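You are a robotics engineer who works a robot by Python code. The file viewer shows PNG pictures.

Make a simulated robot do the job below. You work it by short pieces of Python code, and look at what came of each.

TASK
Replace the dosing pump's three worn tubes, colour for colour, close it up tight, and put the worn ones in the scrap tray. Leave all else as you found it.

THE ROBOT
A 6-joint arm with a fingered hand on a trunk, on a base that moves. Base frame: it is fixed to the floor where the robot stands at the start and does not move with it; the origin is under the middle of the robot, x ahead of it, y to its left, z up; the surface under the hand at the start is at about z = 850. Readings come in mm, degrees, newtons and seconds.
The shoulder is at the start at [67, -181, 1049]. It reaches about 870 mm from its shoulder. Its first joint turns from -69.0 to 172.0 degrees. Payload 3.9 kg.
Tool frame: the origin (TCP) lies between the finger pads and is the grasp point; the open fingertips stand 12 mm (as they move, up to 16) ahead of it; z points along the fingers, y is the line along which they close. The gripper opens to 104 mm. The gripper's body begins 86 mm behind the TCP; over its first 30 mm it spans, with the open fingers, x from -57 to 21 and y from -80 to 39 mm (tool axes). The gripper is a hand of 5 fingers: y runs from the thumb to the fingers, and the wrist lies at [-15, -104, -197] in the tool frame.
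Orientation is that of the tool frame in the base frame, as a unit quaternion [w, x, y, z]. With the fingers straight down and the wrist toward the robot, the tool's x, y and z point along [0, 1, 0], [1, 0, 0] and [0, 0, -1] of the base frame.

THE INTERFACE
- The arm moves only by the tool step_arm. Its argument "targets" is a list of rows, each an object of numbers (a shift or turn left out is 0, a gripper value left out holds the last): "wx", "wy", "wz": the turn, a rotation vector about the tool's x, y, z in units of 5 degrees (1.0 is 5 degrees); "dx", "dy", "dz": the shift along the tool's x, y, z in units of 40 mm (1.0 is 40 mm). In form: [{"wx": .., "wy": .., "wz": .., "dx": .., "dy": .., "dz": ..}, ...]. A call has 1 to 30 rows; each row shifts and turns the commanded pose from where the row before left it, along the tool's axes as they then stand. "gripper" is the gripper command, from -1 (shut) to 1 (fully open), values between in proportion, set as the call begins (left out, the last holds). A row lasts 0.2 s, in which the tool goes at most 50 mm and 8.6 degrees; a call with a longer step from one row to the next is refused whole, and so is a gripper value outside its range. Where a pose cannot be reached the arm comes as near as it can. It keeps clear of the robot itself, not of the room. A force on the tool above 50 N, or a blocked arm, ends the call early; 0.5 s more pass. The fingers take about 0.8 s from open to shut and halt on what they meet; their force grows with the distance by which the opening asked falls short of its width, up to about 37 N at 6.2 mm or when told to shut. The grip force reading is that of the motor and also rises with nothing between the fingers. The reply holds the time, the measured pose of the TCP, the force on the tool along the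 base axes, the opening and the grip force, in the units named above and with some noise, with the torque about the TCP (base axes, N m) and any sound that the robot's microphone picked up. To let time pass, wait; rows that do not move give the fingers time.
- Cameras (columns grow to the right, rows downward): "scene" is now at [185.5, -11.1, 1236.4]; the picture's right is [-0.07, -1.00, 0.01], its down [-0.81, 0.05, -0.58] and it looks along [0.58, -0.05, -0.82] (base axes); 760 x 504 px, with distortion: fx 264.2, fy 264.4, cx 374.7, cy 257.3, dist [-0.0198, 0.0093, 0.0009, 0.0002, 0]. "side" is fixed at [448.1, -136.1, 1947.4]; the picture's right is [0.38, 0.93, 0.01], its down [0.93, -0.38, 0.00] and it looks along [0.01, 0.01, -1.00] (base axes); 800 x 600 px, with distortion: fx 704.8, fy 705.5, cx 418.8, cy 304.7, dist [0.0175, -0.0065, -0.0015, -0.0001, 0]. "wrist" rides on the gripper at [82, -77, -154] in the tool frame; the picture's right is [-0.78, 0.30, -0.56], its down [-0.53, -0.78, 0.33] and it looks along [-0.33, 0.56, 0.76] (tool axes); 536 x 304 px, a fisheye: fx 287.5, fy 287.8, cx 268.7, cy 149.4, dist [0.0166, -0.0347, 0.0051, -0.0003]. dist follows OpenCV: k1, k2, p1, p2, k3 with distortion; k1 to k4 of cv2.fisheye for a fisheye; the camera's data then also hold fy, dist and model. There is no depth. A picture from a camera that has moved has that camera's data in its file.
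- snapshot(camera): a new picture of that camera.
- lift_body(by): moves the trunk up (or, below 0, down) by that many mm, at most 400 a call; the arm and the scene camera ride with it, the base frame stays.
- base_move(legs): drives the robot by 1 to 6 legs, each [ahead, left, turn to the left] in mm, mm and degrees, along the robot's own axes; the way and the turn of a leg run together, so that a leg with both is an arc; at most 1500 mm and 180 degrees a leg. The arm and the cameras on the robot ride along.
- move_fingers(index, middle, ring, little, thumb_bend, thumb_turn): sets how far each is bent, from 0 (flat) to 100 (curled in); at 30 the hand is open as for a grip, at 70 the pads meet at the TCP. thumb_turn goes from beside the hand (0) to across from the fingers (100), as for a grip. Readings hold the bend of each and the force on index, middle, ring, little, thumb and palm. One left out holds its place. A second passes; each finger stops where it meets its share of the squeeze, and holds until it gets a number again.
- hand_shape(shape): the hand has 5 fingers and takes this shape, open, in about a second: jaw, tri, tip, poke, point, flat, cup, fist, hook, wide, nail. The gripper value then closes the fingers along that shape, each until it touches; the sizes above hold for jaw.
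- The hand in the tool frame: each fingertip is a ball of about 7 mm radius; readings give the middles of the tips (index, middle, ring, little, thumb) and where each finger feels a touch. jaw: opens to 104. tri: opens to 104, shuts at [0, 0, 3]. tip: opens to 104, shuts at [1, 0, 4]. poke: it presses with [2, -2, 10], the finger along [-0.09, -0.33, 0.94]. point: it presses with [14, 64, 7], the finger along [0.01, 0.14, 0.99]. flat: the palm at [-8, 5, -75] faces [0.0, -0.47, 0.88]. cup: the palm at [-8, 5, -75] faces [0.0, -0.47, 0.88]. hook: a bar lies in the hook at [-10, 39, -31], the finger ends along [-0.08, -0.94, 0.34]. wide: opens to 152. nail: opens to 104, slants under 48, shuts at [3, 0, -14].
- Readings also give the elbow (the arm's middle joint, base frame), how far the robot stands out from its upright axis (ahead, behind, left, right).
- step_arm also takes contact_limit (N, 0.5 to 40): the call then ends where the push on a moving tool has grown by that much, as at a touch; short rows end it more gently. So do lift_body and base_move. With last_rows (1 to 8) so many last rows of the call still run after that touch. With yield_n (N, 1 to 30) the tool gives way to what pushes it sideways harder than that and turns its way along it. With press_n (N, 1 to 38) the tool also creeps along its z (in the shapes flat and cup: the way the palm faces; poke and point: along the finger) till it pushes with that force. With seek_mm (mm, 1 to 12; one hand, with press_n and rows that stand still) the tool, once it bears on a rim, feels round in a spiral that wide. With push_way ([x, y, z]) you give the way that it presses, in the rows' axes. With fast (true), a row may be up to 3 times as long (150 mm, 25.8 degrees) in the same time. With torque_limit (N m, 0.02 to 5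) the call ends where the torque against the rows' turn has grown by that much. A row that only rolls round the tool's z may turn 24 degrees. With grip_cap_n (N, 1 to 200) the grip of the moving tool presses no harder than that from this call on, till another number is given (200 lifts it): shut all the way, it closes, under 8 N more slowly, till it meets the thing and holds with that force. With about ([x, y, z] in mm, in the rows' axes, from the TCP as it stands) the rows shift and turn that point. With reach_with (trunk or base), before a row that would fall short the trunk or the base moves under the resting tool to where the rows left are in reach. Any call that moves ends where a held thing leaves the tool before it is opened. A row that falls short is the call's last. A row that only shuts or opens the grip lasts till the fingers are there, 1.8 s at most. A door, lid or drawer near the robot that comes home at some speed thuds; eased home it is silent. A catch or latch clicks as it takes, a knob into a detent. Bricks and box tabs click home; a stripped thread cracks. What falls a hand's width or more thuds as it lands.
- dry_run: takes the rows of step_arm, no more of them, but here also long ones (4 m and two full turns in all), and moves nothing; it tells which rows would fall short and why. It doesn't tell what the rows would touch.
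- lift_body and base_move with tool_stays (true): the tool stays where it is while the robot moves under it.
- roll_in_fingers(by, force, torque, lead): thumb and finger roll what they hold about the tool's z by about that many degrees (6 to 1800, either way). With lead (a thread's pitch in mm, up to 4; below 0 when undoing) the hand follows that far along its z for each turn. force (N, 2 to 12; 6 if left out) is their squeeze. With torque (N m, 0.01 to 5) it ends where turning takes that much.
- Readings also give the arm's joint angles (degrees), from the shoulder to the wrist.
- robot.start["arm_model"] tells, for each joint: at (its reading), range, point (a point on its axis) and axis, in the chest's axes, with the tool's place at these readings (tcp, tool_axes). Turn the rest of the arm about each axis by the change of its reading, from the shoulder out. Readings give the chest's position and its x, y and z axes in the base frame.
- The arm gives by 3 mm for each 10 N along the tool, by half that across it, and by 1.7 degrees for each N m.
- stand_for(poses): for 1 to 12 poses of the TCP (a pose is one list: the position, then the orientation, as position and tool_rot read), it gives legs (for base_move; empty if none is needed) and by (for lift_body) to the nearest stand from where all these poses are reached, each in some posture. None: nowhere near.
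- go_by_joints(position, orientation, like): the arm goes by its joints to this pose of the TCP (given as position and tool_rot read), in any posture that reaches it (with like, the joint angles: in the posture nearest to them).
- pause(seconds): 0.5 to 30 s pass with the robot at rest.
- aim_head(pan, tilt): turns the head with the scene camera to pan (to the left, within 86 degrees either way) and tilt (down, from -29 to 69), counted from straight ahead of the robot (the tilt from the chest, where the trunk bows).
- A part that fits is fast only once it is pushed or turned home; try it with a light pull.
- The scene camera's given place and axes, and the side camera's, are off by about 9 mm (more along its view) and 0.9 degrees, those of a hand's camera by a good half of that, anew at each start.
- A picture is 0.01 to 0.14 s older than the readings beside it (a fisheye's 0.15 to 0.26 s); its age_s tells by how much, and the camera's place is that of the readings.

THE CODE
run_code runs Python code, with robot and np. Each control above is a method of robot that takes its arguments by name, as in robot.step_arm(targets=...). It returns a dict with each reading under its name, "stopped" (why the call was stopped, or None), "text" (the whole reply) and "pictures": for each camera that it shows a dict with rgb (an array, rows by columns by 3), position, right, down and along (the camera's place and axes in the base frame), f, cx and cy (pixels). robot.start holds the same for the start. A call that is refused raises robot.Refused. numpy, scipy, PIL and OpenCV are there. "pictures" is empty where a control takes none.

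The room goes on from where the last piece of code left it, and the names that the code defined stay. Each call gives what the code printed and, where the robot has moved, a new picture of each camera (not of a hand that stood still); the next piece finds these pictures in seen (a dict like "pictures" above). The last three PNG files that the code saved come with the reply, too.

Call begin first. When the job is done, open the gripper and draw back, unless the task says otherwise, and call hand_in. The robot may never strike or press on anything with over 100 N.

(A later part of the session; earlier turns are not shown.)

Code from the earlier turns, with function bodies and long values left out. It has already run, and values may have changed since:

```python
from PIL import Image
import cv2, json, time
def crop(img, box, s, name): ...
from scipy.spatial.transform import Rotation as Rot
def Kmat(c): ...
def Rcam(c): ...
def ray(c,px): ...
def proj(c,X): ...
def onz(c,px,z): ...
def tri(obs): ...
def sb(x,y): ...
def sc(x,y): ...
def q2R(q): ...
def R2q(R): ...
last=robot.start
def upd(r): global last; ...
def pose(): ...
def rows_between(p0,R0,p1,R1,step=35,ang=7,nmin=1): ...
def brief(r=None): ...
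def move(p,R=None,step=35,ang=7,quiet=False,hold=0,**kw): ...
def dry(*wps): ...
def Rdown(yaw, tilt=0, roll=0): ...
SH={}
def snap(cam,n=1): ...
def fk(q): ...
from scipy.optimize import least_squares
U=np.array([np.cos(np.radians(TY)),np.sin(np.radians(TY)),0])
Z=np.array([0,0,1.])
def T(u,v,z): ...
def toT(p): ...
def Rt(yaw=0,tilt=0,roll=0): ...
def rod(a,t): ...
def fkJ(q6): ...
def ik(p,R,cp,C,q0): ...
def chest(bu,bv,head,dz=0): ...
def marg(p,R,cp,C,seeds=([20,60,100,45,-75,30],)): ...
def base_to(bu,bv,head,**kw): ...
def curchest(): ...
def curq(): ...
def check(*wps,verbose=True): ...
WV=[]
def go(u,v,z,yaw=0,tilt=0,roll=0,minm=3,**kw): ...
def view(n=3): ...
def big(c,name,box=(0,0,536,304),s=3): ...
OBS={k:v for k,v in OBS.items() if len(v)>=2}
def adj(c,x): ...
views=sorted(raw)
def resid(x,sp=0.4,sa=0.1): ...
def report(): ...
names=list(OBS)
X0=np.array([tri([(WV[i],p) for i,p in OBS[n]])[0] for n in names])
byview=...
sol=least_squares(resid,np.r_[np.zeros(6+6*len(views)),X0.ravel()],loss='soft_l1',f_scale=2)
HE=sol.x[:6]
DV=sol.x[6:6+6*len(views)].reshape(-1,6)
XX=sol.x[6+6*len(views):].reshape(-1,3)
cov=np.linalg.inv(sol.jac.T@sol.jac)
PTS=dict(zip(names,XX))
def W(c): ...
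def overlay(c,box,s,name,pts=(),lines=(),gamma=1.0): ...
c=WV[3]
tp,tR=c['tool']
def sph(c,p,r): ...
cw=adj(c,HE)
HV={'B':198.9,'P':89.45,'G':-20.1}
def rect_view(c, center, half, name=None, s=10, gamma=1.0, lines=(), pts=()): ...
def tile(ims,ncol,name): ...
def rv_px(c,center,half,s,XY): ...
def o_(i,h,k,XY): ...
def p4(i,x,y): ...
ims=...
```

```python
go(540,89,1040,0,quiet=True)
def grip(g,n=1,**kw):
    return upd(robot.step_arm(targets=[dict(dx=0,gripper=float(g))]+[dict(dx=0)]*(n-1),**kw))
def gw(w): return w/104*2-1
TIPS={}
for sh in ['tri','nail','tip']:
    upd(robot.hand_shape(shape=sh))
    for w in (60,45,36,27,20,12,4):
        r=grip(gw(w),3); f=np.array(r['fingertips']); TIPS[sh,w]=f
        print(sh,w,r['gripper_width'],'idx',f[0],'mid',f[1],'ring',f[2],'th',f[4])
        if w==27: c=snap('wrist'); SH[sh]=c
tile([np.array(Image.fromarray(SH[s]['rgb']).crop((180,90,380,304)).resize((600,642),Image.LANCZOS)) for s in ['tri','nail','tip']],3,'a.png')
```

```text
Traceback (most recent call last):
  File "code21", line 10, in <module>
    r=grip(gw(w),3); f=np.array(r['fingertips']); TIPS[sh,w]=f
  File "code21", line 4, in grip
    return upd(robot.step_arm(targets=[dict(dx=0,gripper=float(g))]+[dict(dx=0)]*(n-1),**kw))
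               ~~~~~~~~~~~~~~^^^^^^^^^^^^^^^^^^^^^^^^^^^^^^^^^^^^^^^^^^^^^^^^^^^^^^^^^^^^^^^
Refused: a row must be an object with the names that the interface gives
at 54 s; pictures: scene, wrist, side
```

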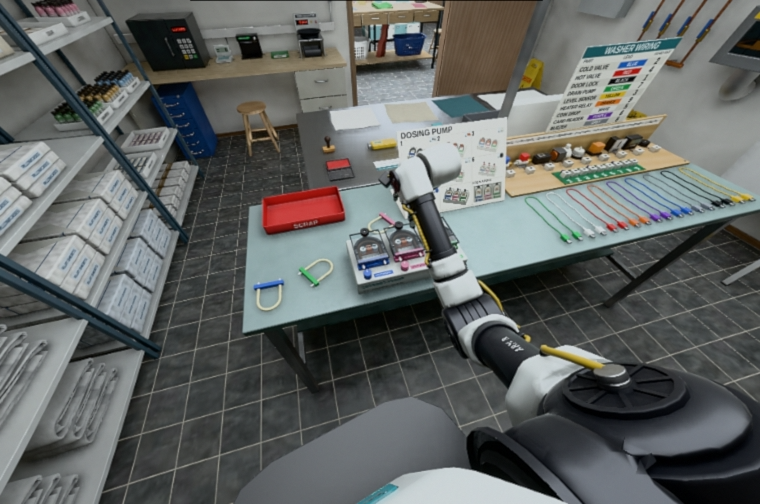

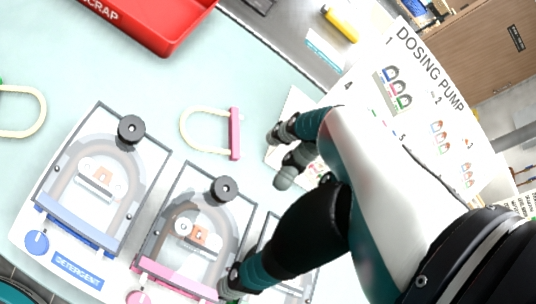

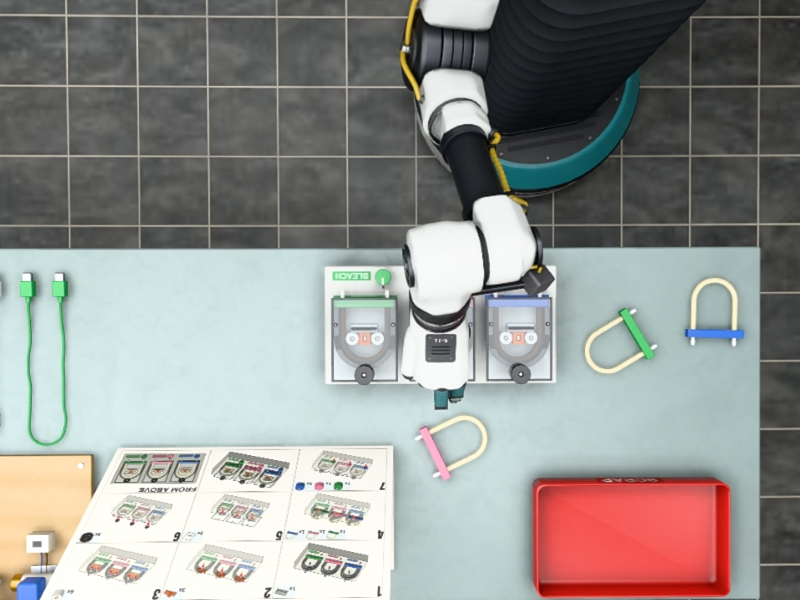

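```python
def grip(g,n=1,**kw):
    return upd(robot.step_arm(targets=[dict(dx=0)]*n,gripper=float(g),**kw))
for sh in ['tri','nail','tip']:
    upd(robot.hand_shape(shape=sh))
    for w in (60,45,36,27,20,12,4):
        r=grip(gw(w),3); f=np.array(r['fingertips']); TIPS[sh,w]=f
        print(sh,w,r['gripper_width'],'idx',f[0],'mid',f[1],'ring',f[2],'th',f[4])
        if w==27: c=snap('wrist'); SH[sh]=c
tile([np.array(Image.fromarray(SH[s]['rgb']).crop((210,110,340,270)).resize((520,640),Image.LANCZOS)) for s in ['tri','nail','tip']],3,'a.png')
```

```text
tri 60 58.5 idx [ 8.9 37.8  3.3] mid [-9.5 36.8  3.5] ring [-24.7  -6.7 -53.9] th [  0.  -37.5   3. ]
tri 45 43.8 idx [ 8.7 28.5  3.4] mid [-9.  28.6  3.5] ring [-24.7  -6.7 -53.9] th [  0.  -29.7   3.1]
tri 36 35.0 idx [ 8.  25.3  3.9] mid [-9.7 24.8  3.7] ring [-24.7  -6.7 -53.9] th [  0.2 -26.4   2.4]
tri 27 26.6 idx [ 9.1 19.3  4.8] mid [-8.5 20.8  4.1] ring [-24.7  -6.7 -53.9] th [  0.2 -20.7   2.4]
tri 20 20.5 idx [ 8.9 16.7  3.3] mid [-9.5 16.8  3.3] ring [-24.7  -6.7 -53.9] th [  0.2 -18.4   2.8]
tri 12 12.0 idx [ 9.5 12.6  3.8] mid [-8.4 13.6  3.2] ring [-24.7  -6.7 -53.9] th [  0.1 -12.7   1.7]
tri 4 4.8 idx [9.  8.5 4.3] mid [-9.2  8.5  2.5] ring [-24.7  -6.7 -53.9] th [ -0.2 -10.3   2.6]
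nail 60 60.3 idx [ 0.1 36.8 -5.5] mid [ -8.4  -3.8 -46.9] ring [-24.7  -6.7 -53.9] th [ -0.2 -37.7  -5.8]
nail 45 45.1 idx [  1.9  29.9 -14.2] mid [ -8.4  -3.8 -46.9] ring [-25.   -6.6 -56. ] th [  1.1 -29.3 -15.6]
nail 36 35.2 idx [  2.   25.1 -13.6] mid [ -8.4  -3.8 -46.9] ring [-24.6  -6.9 -54.8] th [  2.  -26.5 -15.7]
nail 27 26.3 idx [  2.4  20.  -13.9] mid [ -8.4  -3.8 -46.9] ring [-24.4  -7.4 -56.4] th [  2.7 -21.  -15.1]
nail 20 19.5 idx [  3.4  16.1 -13.9] mid [ -8.4  -3.8 -46.9] ring [-25.1  -7.5 -54.8] th [  2.3 -18.1 -14.8]
nail 12 11.7 idx [  3.3  13.3 -13.8] mid [ -8.4  -3.8 -46.9] ring [-24.9  -7.2 -55.4] th [  3.4 -14.1 -14.3]
nail 4 2.9 idx [  3.4   9.1 -13.1] mid [ -9.5  -4.  -48.7] ring [-24.4  -6.7 -55.1] th [  1.1  -9.2 -15.8]
tip 60 58.6 idx [-0.4 37.1  4.1] mid [ -9.4  -4.4 -47.8] ring [-24.4  -6.7 -55.1] th [ -0.4 -38.    3.6]
tip 45 43.4 idx [ 0.3 28.6  3.5] mid [ -9.4  -4.4 -47.8] ring [-24.4  -6.7 -55.1] th [ -0.6 -29.7   3.1]
tip 36 38.1 idx [ 1.1 23.6  4.4] mid [ -9.4  -4.4 -47.8] ring [-24.4  -6.7 -55.1] th [ -0.7 -26.1   4. ]
tip 27 26.8 idx [-0.6 20.4  4.4] mid [ -9.4  -4.4 -47.8] ring [-24.4  -6.7 -55.1] th [  0.3 -22.2   3.7]
tip 20 19.0 idx [ 0.6 16.5  4. ] mid [ -7.4  -3.5 -46.8] ring [-24.9  -6.9 -55.7] th [ -0.2 -17.9   2.1]
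tip 12 9.6 idx [ 0.8 11.8  4.2] mid [ -8.5  -3.7 -47.4] ring [-25.9  -6.9 -54.9] th [  0.2 -13.1   4. ]
tip 4 3.9 idx [1.3 8.8 4.1] mid [ -8.5  -3.7 -47.4] ring [-25.9  -6.9 -54.9] th [ 0.4 -9.8  2.3]
at 84 s; pictures: scene, wrist, side, a.png
```

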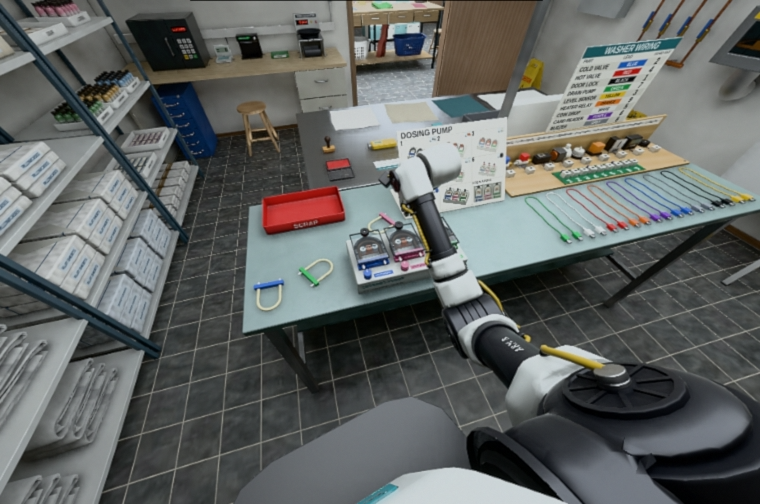

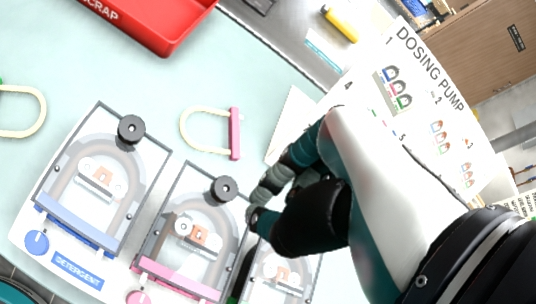

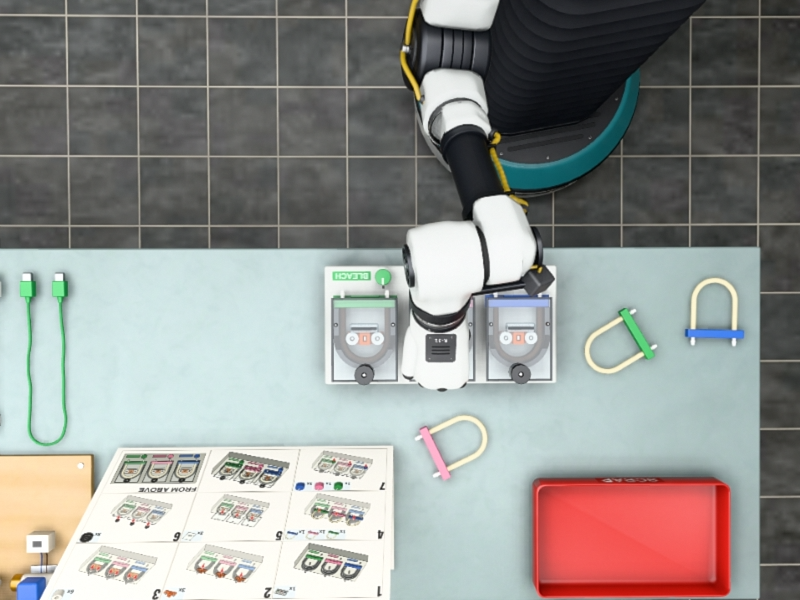

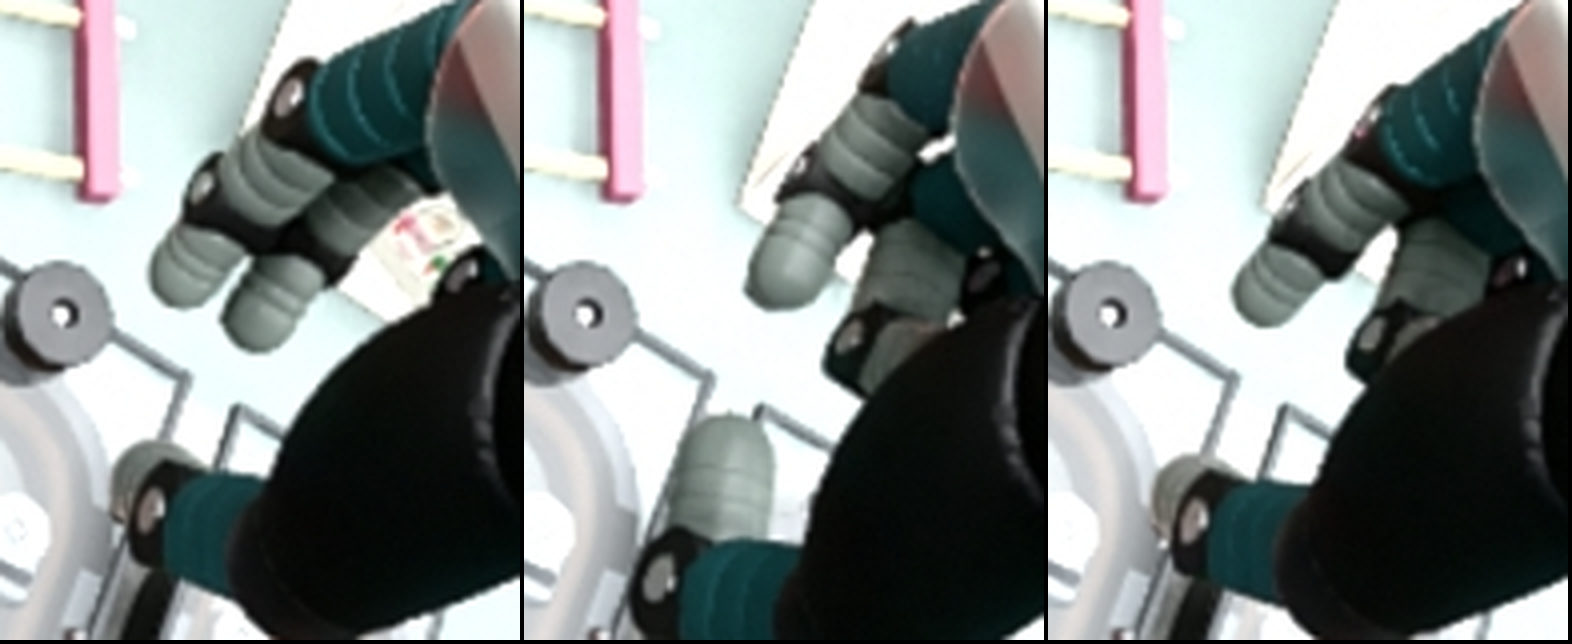

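```python
def perr(p,R):
    p0,R0=pose(); return toT(np.array(p)-p0), np.degrees(Rot.from_matrix(R@R0.T).as_rotvec())
def fine(u,v,z,yaw=0,tilt=0,roll=0,tol=0.45,n=4,R=None,verbose=True,**kw):
    p=T(u,v,z);R=Rt(yaw,tilt,roll) if R is None else R
    w=check((p,R),verbose=False)
    if w<2: raise RuntimeError('margin %.1f'%w)
    for i in range(n):
        r=move(p,R,quiet=True,hold=2,**kw)
        e,a=perr(p,R)
        if r['stopped'] or (np.abs(e).max()<tol and np.abs(a).max()<0.3): break
    if verbose: print('fine',i+1,'at',toT(pose()[0]),'err',e,toT(a),'F',toT(last.get('mean force',last['force'])),r['stopped'])
    return r
def circ(u,v,z,r): return np.array([T(u+r*np.cos(t),v+r*np.sin(t),z) for t in np.linspace(0,2*np.pi,40)])
def box(u0,u1,v0,v1,z): return np.array([T(u0,v0,z),T(u1,v0,z),T(u1,v1,z),T(u0,v1,z),T(u0,v0,z)])
def tipsW(c):
    tp,tR=c['tool']; return [tp+tR@t for t in c['tips']]
NU=577.6
grip(gw(44))
go(NU,HV['G'],1000,quiet=True)
fine(NU,HV['G'],972)
c=view(); cw=W(c)
rect_view(cw,T(NU,HV['G'],953.6),(50,45),'a.png',s=12,lines=[circ(NU,HV['G'],953.6,13.5),circ(NU,HV['G'],953.6,3.3)]+[sph(cw,tipsW(c)[k],7) for k in (0,4)])
print(last['text'])
```

```text
fine 4 at [578.32 -22.71 970.7 ] err [-0.72  2.61  1.3 ] [-0.35  0.1  -0.08] F [0.24 0.25 0.23] None
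time: 89.5
position: [527.7, -237.4, 970.6]
tool_rot: [-0.001, 0.829, 0.56, 0.003]
force: [0.5, -0.6, -0.1]
mean force: [-0.09, 0.34, 0.18]
torque: [-0.03, -0.02, -0.01]
gripper_width: 42.6
finger_force: 0.1
shape: tip
bend: [53.0, 93.0, 95.0, 96.0, 55.0, 100.0]
finger forces: [0.0, 0.0, 0.1, 0.1, 0.1, 0.0]
fingertips: [[0.0, 29.2, 3.7], [-8.5, -3.7, -47.4], [-25.9, -6.9, -54.9], [-36.2, -7.8, -62.5], [0.7, -30.4, 3.0]]
joint angles: [32.8, 30.0, 0.0, 73.8, 25.5, -71.1, 1.6]
elbow: [171.9, -38.0, 1100.9]
trunk travel left (down, up): [-430.0, 27.0]
robot x, y, heading: [56.9, 343.9, -11.7]
stands out: [632.0, 297.0, 285.0, 537.0]
chest position: [30.0, 345.0, 1325.9]
chest axes: [[0.9785, -0.2063, -0.004], [0.2063, 0.9785, 0.0035], [0.0032, -0.0042, 1.0]]
head pan, tilt: [-25.0, 49.9]
at 90 s; pictures: scene, wrist, side, a.png
```

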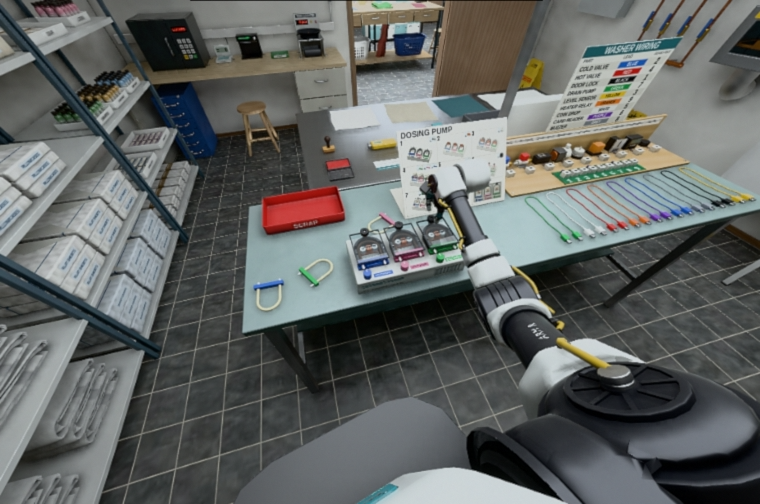

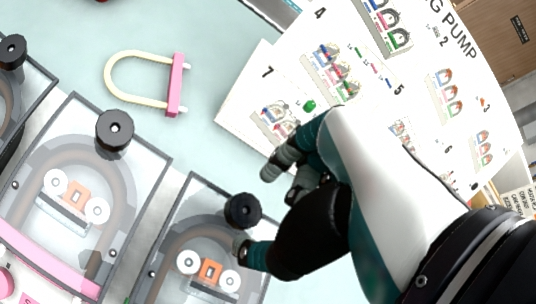

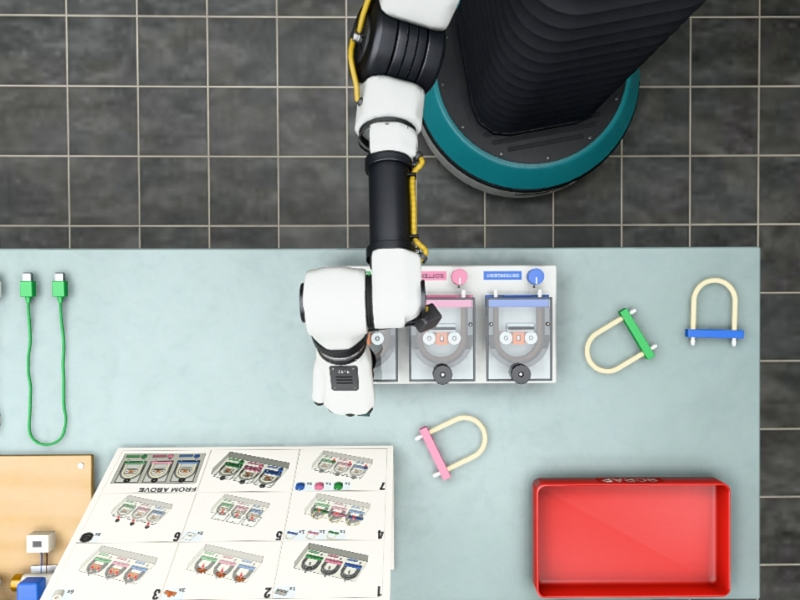

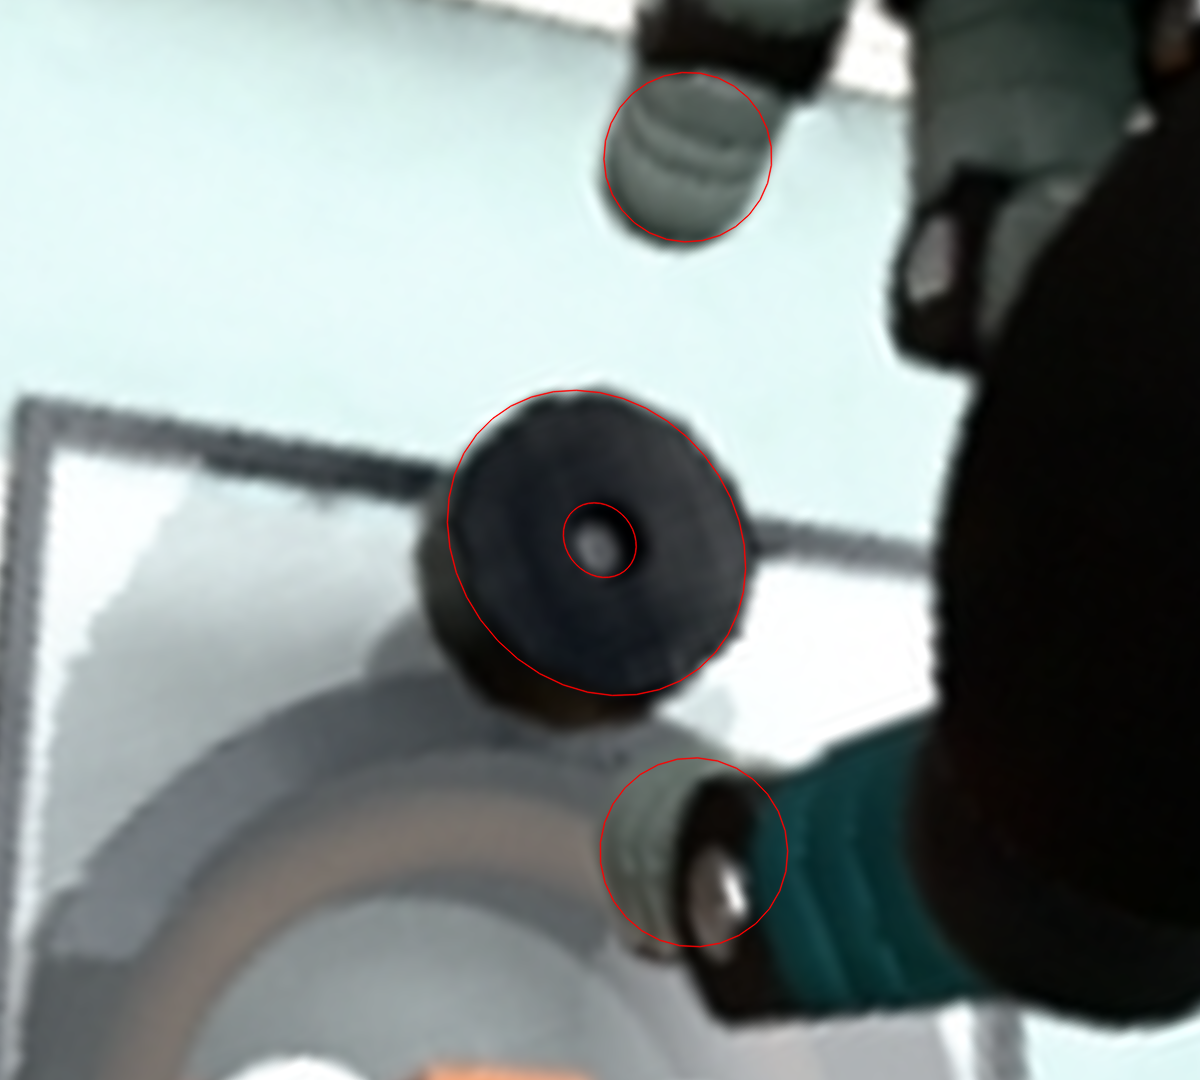

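```python
def rel(du=0,dv=0,dz=0,hold=2,step=35,**kw):
    p0,R0=pose(); d=R0.T@T(du,dv,dz)/40; n=max(1,int(np.ceil(np.linalg.norm(d)*40/step)))
    rows=[dict(dx=float(d[0]/n),dy=float(d[1]/n),dz=float(d[2]/n))]*n+[dict(dx=0)]*hold
    return upd(robot.step_arm(targets=rows,**kw))
p=toT(pose()[0])
for d in [(0,0,10),(0,0,0),(0,1,0),(0,1,0),(0,1,0),(0,1,0),(0,0,0),(0,-1,0),(0,-1,0),(0,-1,0),(0,-1,0),(1,0,0),(1,0,0),(1,0,0),(-1,0,0),(-1,0,0),(-1,0,0),(0,0,1),(0,0,1),(0,0,-1),(0,0,-1),(0,0,-1)]:
    r=rel(*d); q=toT(pose()[0]); print(d,q-p,q,r['time']); p=q
```

```text
(0, 0, 10) [1.41 1.32 9.9 ] [579.61 -21.11 980.5 ] 90.2
(0, 0, 0) [0.15 0.17 0.1 ] [579.76 -20.94 980.6 ] 90.9
(0, 1, 0) [-2.03  0.48  0.5 ] [577.74 -20.47 981.1 ] 92.0
(0, 1, 0) [ 0.83  0.34 -0.5 ] [578.57 -20.13 980.6 ] 92.7
(0, 1, 0) [-0.29  2.04  0.6 ] [578.28 -18.09 981.2 ] 93.4
(0, 1, 0) [ 0.09  0.58 -0.1 ] [578.38 -17.51 981.1 ] 94.2
(0, 0, 0) [0.09 0.04 0.  ] [578.47 -17.47 981.1 ] 94.9
(0, -1, 0) [-0.18 -1.15  0.  ] [578.29 -18.63 981.1 ] 95.6
(0, -1, 0) [-0.11 -0.8   0.2 ] [578.18 -19.43 981.3 ] 96.3
(0, -1, 0) [-1.3  -1.06 -0.5 ] [576.88 -20.49 980.8 ] 97.0
(0, -1, 0) [ 0.24 -0.33  0.3 ] [577.12 -20.82 981.1 ] 97.7
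(1, 0, 0) [ 0.04 -0.09  0.  ] [577.16 -20.91 981.1 ] 98.4
(1, 0, 0) [ 1.37 -0.2  -0.6 ] [578.54 -21.11 980.5 ] 99.1
(1, 0, 0) [ 2.12 -0.44  1.4 ] [580.65 -21.55 981.9 ] 99.9
(-1, 0, 0) [-0.78 -0.75  0.6 ] [579.88 -22.3  982.5 ] 100.7
(-1, 0, 0) [-2.47  0.51 -0.2 ] [577.41 -21.79 982.3 ] 101.4
(-1, 0, 0) [ 0.19 -0.46 -2.3 ] [577.59 -22.25 980.  ] 102.1
(0, 0, 1) [-0.94 -0.6   3.4 ] [576.65 -22.85 983.4 ] 102.9
(0, 0, 1) [ 0.12  1.56 -1.1 ] [576.77 -21.29 982.3 ] 103.7
(0, 0, -1) [ 0.35  0.47 -0.3 ] [577.12 -20.82 982.  ] 104.4
(0, 0, -1) [-0.06 -0.13  0.  ] [577.07 -20.95 982.  ] 105.1
(0, 0, -1) [ 1.3  -0.55 -1.7 ] [578.37 -21.5  980.3 ] 105.8
at 106 s; pictures: scene, wrist, side
```

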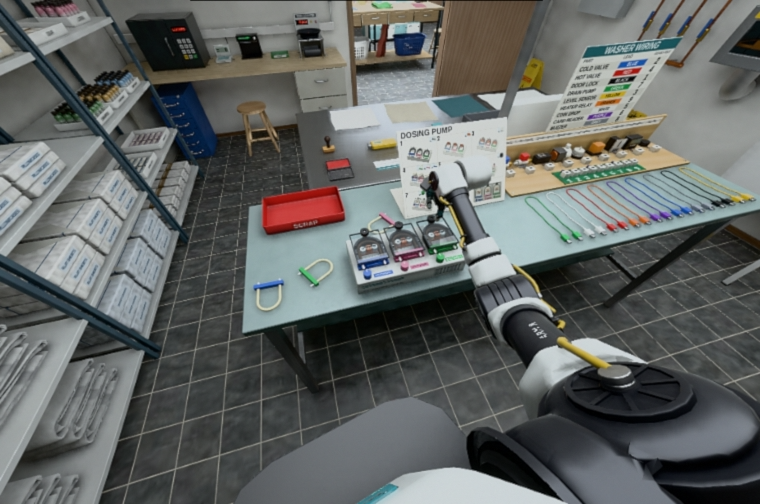

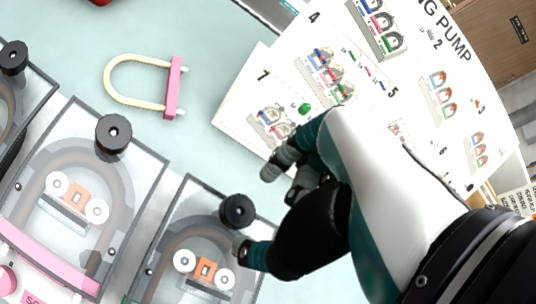

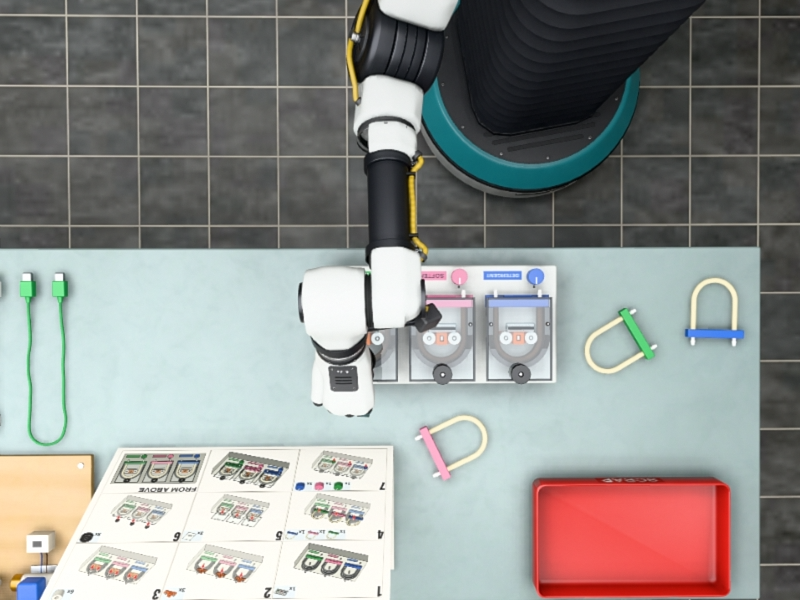

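```python
def fine(u,v,z,yaw=0,tilt=0,roll=0,tol=(0.6,0.6,0.7),atol=0.4,n=14,R=None,verbose=True,**kw):
    p=T(u,v,z);R=Rt(yaw,tilt,roll) if R is None else R
    w=check((p,R),verbose=False)
    if w<2: raise RuntimeError('margin %.1f'%w)
    r=last; i=0
    for i in range(n):
        e,a=perr(p,R)
        if (np.abs(e)<np.array(tol)).all() and np.abs(a).max()<atol: break
        p0,R0=pose(); g=1.0 if (np.linalg.norm(e)>4 or np.abs(a).max()>2) else 0.45
        r=move(p0+g*(p-p0),Rot.from_rotvec(np.radians(a)*g).as_matrix()@R0,quiet=True,hold=2,**kw)
        if r['stopped']: break
    e,a=perr(p,R)
    if verbose: print('fine',i,'at',toT(pose()[0]),'err',e,toT(a),'F',toT(last.get('mean force',last['force'])),last['stopped'])
    return last
def st():
    r=last; f=np.array(r['fingertips'])
    snd=[l for l in r['text'].split('\n') if any(k in l for k in ('sound','heard','click','thud','touch','roll','seek','felt'))]
    print('at',toT(pose()[0]),'F',toT(r.get('mean force',r['force'])),'T',toT(r['torque']),'w',r['gripper_width'],'ff',r['finger_force'],r['finger forces'],'idx',f[0],'th',f[4],'stop',r['stopped'],snd)
fine(NU,HV['G'],965)
fine(NU+0.4,HV['G'],951.3,contact_limit=4)
c=view(); cw=W(c); st()
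rect_view(cw,T(NU,HV['G'],953.6),(50,45),'a.png',s=10,gamma=0.7,lines=[circ(NU,HV['G'],953.6,13.5)]+[sph(cw,tipsW(c)[k],7) for k in (0,4)])
```

```text
fine 1 at [577.31 -19.67 965.5 ] err [ 0.29 -0.43 -0.5 ] [ 0.13 -0.22 -0.08] F [-0.26  0.3  -0.16] None
fine 4 at [578.22 -20.06 951.8 ] err [-0.22 -0.04 -0.5 ] [-0.22 -0.13 -0.24] F [-1.78 -0.47  3.56] None
at [578.25 -20.15 951.8 ] F [-1.43 -0.54  3.86] T [0.01 0.12 0.02] w 43.5 ff 0.0 [0.1, 0.1, 0.0, 0.1, 3.9, 0.0] idx [ 0.  29.2  3.7] th [ -0.2 -30.1   3.2] stop None ['touch: [-, -, -, -, [2.3, -33.9, 11.9]]']
at 111 s; pictures: scene, wrist, side, a.png
```

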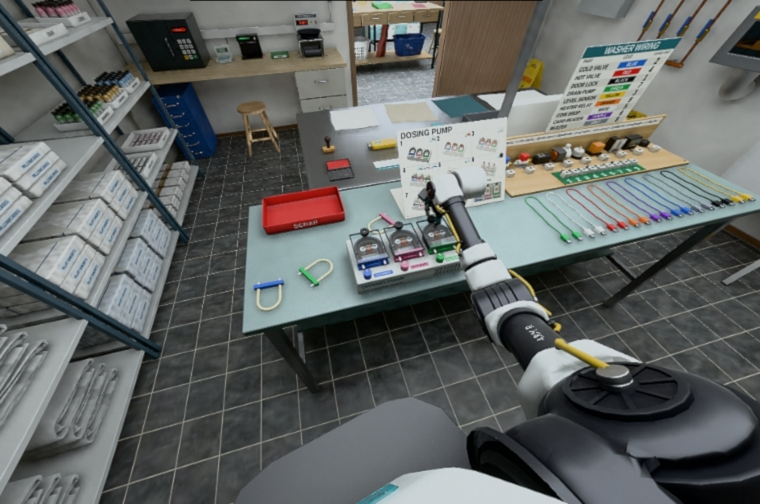

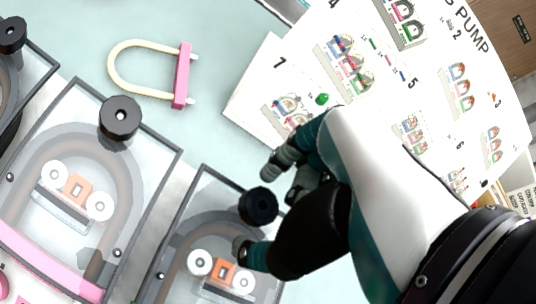

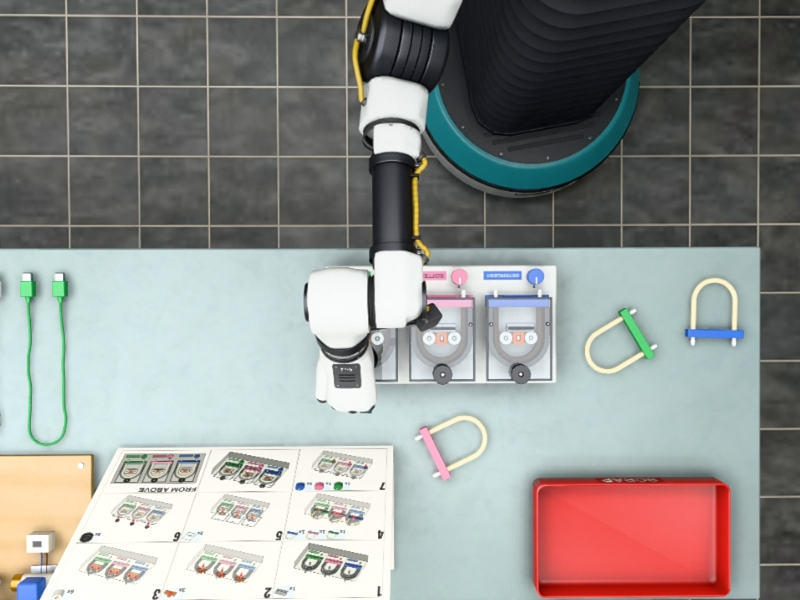

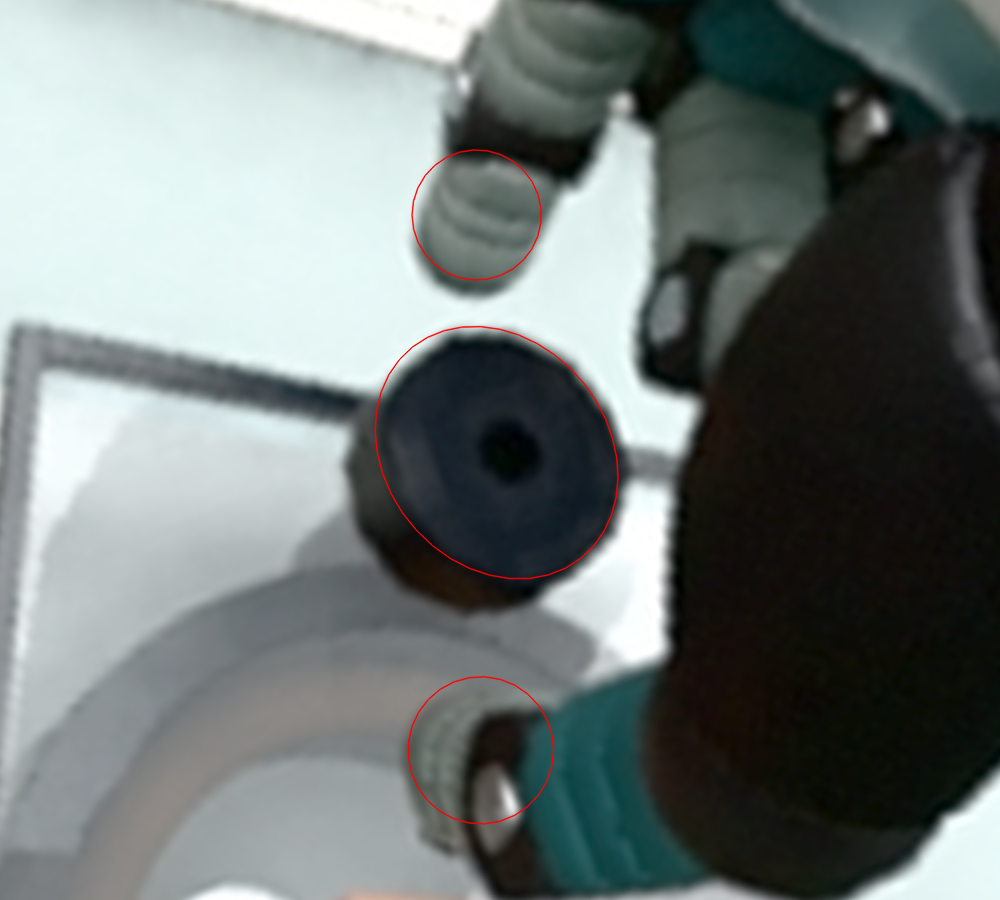

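```python
fine(NU+0.2,HV['G']-0.4,953.6); st()
r=grip(-1,4,grip_cap_n=6); st(); print(r['text'])
```

```text
fine 13 at [577.25 -19.8  954.1 ] err [ 0.55 -0.7  -0.5 ] [ 0.03 -0.16 -0.08] F [ 0.06  0.43 -0.42] None
at [577.25 -19.8  954.1 ] F [ 0.06  0.43 -0.42] T [ 0.01 -0.01  0.  ] w 43.6 ff 0.1 [0.0, 0.0, 0.1, 0.1, 0.0, 0.0] idx [ 0.  29.2  3.7] th [ -0.3 -30.2   2.9] stop None []
at [577.75 -19.71 954.1 ] F [ 1.22  0.34 -0.06] T [ 0.03 -0.01  0.01] w 24.2 ff 6.0 [7.1, 0.0, 0.1, 0.0, 4.6, 0.0] idx [ 1.1 18.3  4.2] th [ -0.4 -20.3   3.3] stop None ['touch: [[-0.6, 14.3, 4.2], -, -, -, [-1.7, -13.4, 3.1]]']
time: 123.7
position: [528.3, -234.7, 954.1]
tool_rot: [-0.001, 0.829, 0.56, -0.001]
force: [2.7, 0.5, -0.9]
mean force: [1.26, -0.14, -0.06]
torque: [0.02, -0.02, 0.01]
gripper_width: 24.2
finger_force: 6.0
shape: tip
bend: [61.0, 99.0, 100.0, 100.0, 60.0, 100.0]
finger forces: [7.1, 0.0, 0.1, 0.0, 4.6, 0.0]
fingertips: [[1.1, 18.3, 4.2], [-8.6, -2.5, -56.3], [-24.6, -7.2, -63.8], [-36.1, -6.3, -68.7], [-0.4, -20.3, 3.3]]
touch: [[-0.6, 14.3, 4.2], -, -, -, [-1.7, -13.4, 3.1]]
joint angles: [32.1, 29.1, 0.0, 71.9, 24.7, -68.8, 1.0]
elbow: [173.4, -29.9, 1096.3]
joints allow a turn about the tool's z of: [90.0, -50.0]
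trunk travel left (down, up): [-430.0, 27.0]
robot x, y, heading: [56.9, 343.9, -11.7]
stands out: [625.0, 297.0, 285.0, 535.0]
chest position: [31.0, 344.3, 1326.0]
chest axes: [[0.9785, -0.2063, -0.0046], [0.2063, 0.9785, 0.0035], [0.0038, -0.0043, 1.0]]
head pan, tilt: [-25.0, 49.9]
at 124 s; pictures: scene, wrist, side
```

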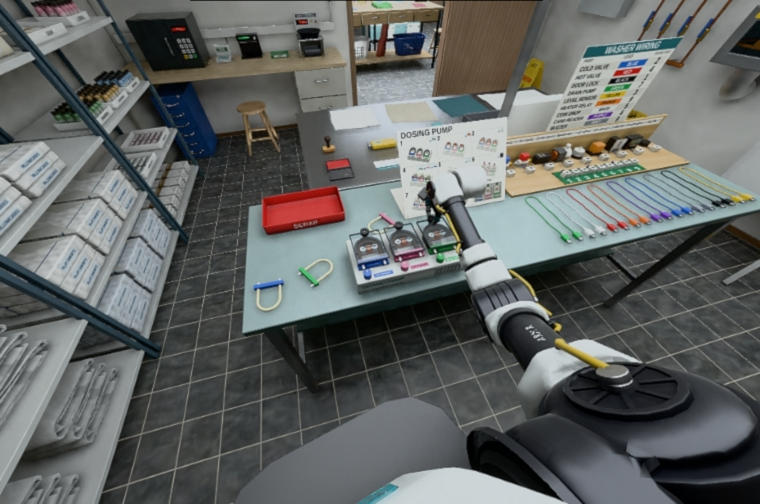

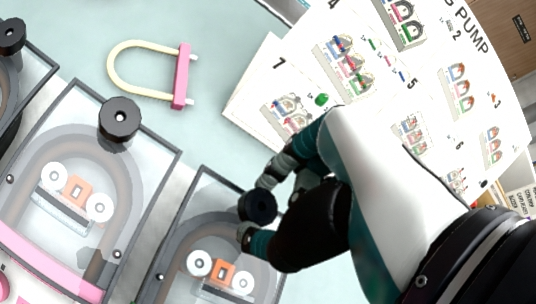

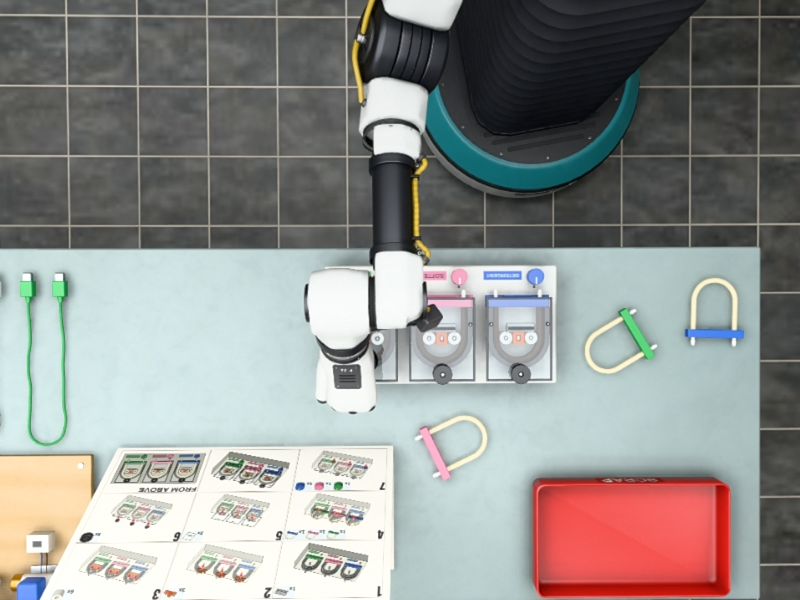

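```python
c0=view()
r=upd(robot.roll_in_fingers(by=-180,force=10,lead=-1.0)); print(r['text'])
c1=view()
tile([rect_view(W(c),T(NU,HV['G'],950),(30,30),s=12,gamma=0.6,lines=[circ(NU,HV['G'],953.6,13.5)]) for c in (c0,c1)],2,'a.png')
```

```text
time: 159.1
position: [527.1, -234.3, 954.2]
tool_rot: [-0.002, 0.831, 0.556, -0.003]
force: [0.1, -0.5, -0.2]
mean force: [0.08, -0.53, -0.14]
torque: [-0.01, -0.02, -0.01]
gripper_width: 33.1
finger_force: 0.0
shape: tip
bend: [57.0, 93.0, 95.0, 97.0, 58.0, 100.0]
finger forces: [0.0, 0.1, 0.1, 0.0, 0.0, 0.0]
fingertips: [[0.0, 23.5, 4.1], [-8.7, -3.2, -47.1], [-25.4, -6.1, -56.0], [-35.3, -7.7, -61.3], [0.5, -24.0, 3.4]]
joint angles: [32.2, 28.9, 0.0, 71.9, 23.9, -69.2, 1.6]
elbow: [172.5, -33.4, 1095.7]
trunk travel left (down, up): [-429.0, 28.0]
robot x, y, heading: [56.9, 343.9, -11.7]
stands out: [628.0, 297.0, 285.0, 535.0]
chest position: [29.5, 344.6, 1325.2]
chest axes: [[0.9785, -0.2063, -0.004], [0.2063, 0.9785, 0.0034], [0.0032, -0.0042, 1.0]]
head pan, tilt: [-25.0, 49.9]
fingers rolled: -180.0
strokes: 4
at 160 s; pictures: scene, wrist, side, a.png
```

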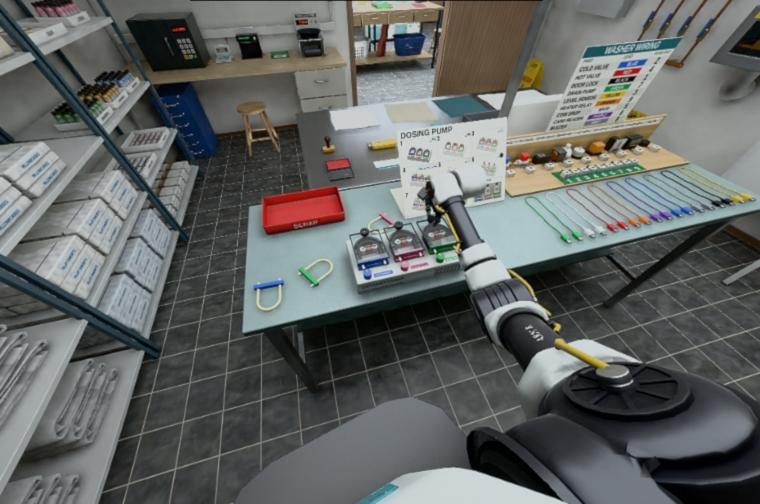

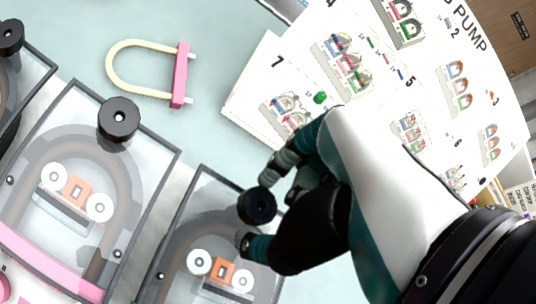

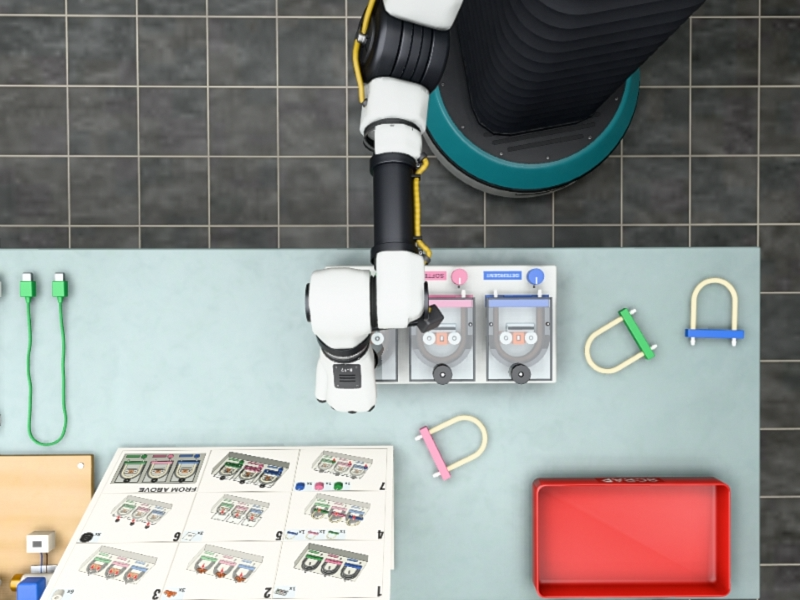

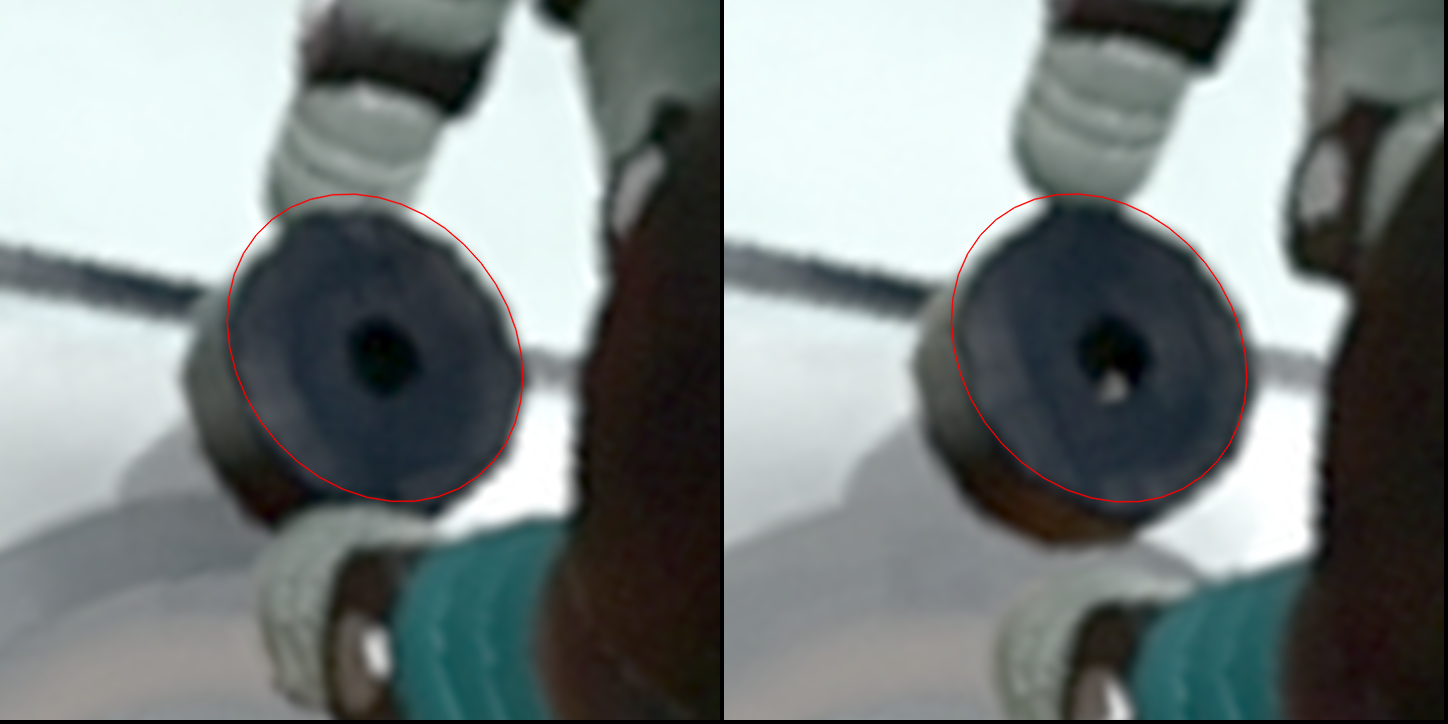

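```python
t0=time.time()
r=upd(robot.roll_in_fingers(by=-540,force=8,lead=-1.0)); print(r['text'][-200:], time.time()-t0); st()
c2=view()
tile([rect_view(W(c),T(NU,HV['G'],950),(30,30),s=12,gamma=0.6,lines=[circ(NU,HV['G'],953.6,13.5)]) for c in (c1,c2)],2,'a.png')
```

```text
565.0]
chest position: [29.6, 344.4, 1325.2]
chest axes: [[0.9785, -0.2063, -0.0042], [0.2063, 0.9785, 0.0036], [0.0033, -0.0044, 1.0]]
head pan, tilt: [-25.0, 49.9]
fingers rolled: -390.0
strokes: 7 127.96621584892273
at [579.18 -20.31 955.6 ] F [-0.13  0.13 -0.17] T [ 0.   -0.03  0.03] w 30.7 ff 0.1 [0.0, 0.0, 0.1, 0.0, 0.0, 0.1] idx [ 0.  23.5  4.1] th [ -0.3 -25.1   2.4] stop None ['fingers rolled: -390.0']
at 227 s; pictures: scene, wrist, side, a.png
```

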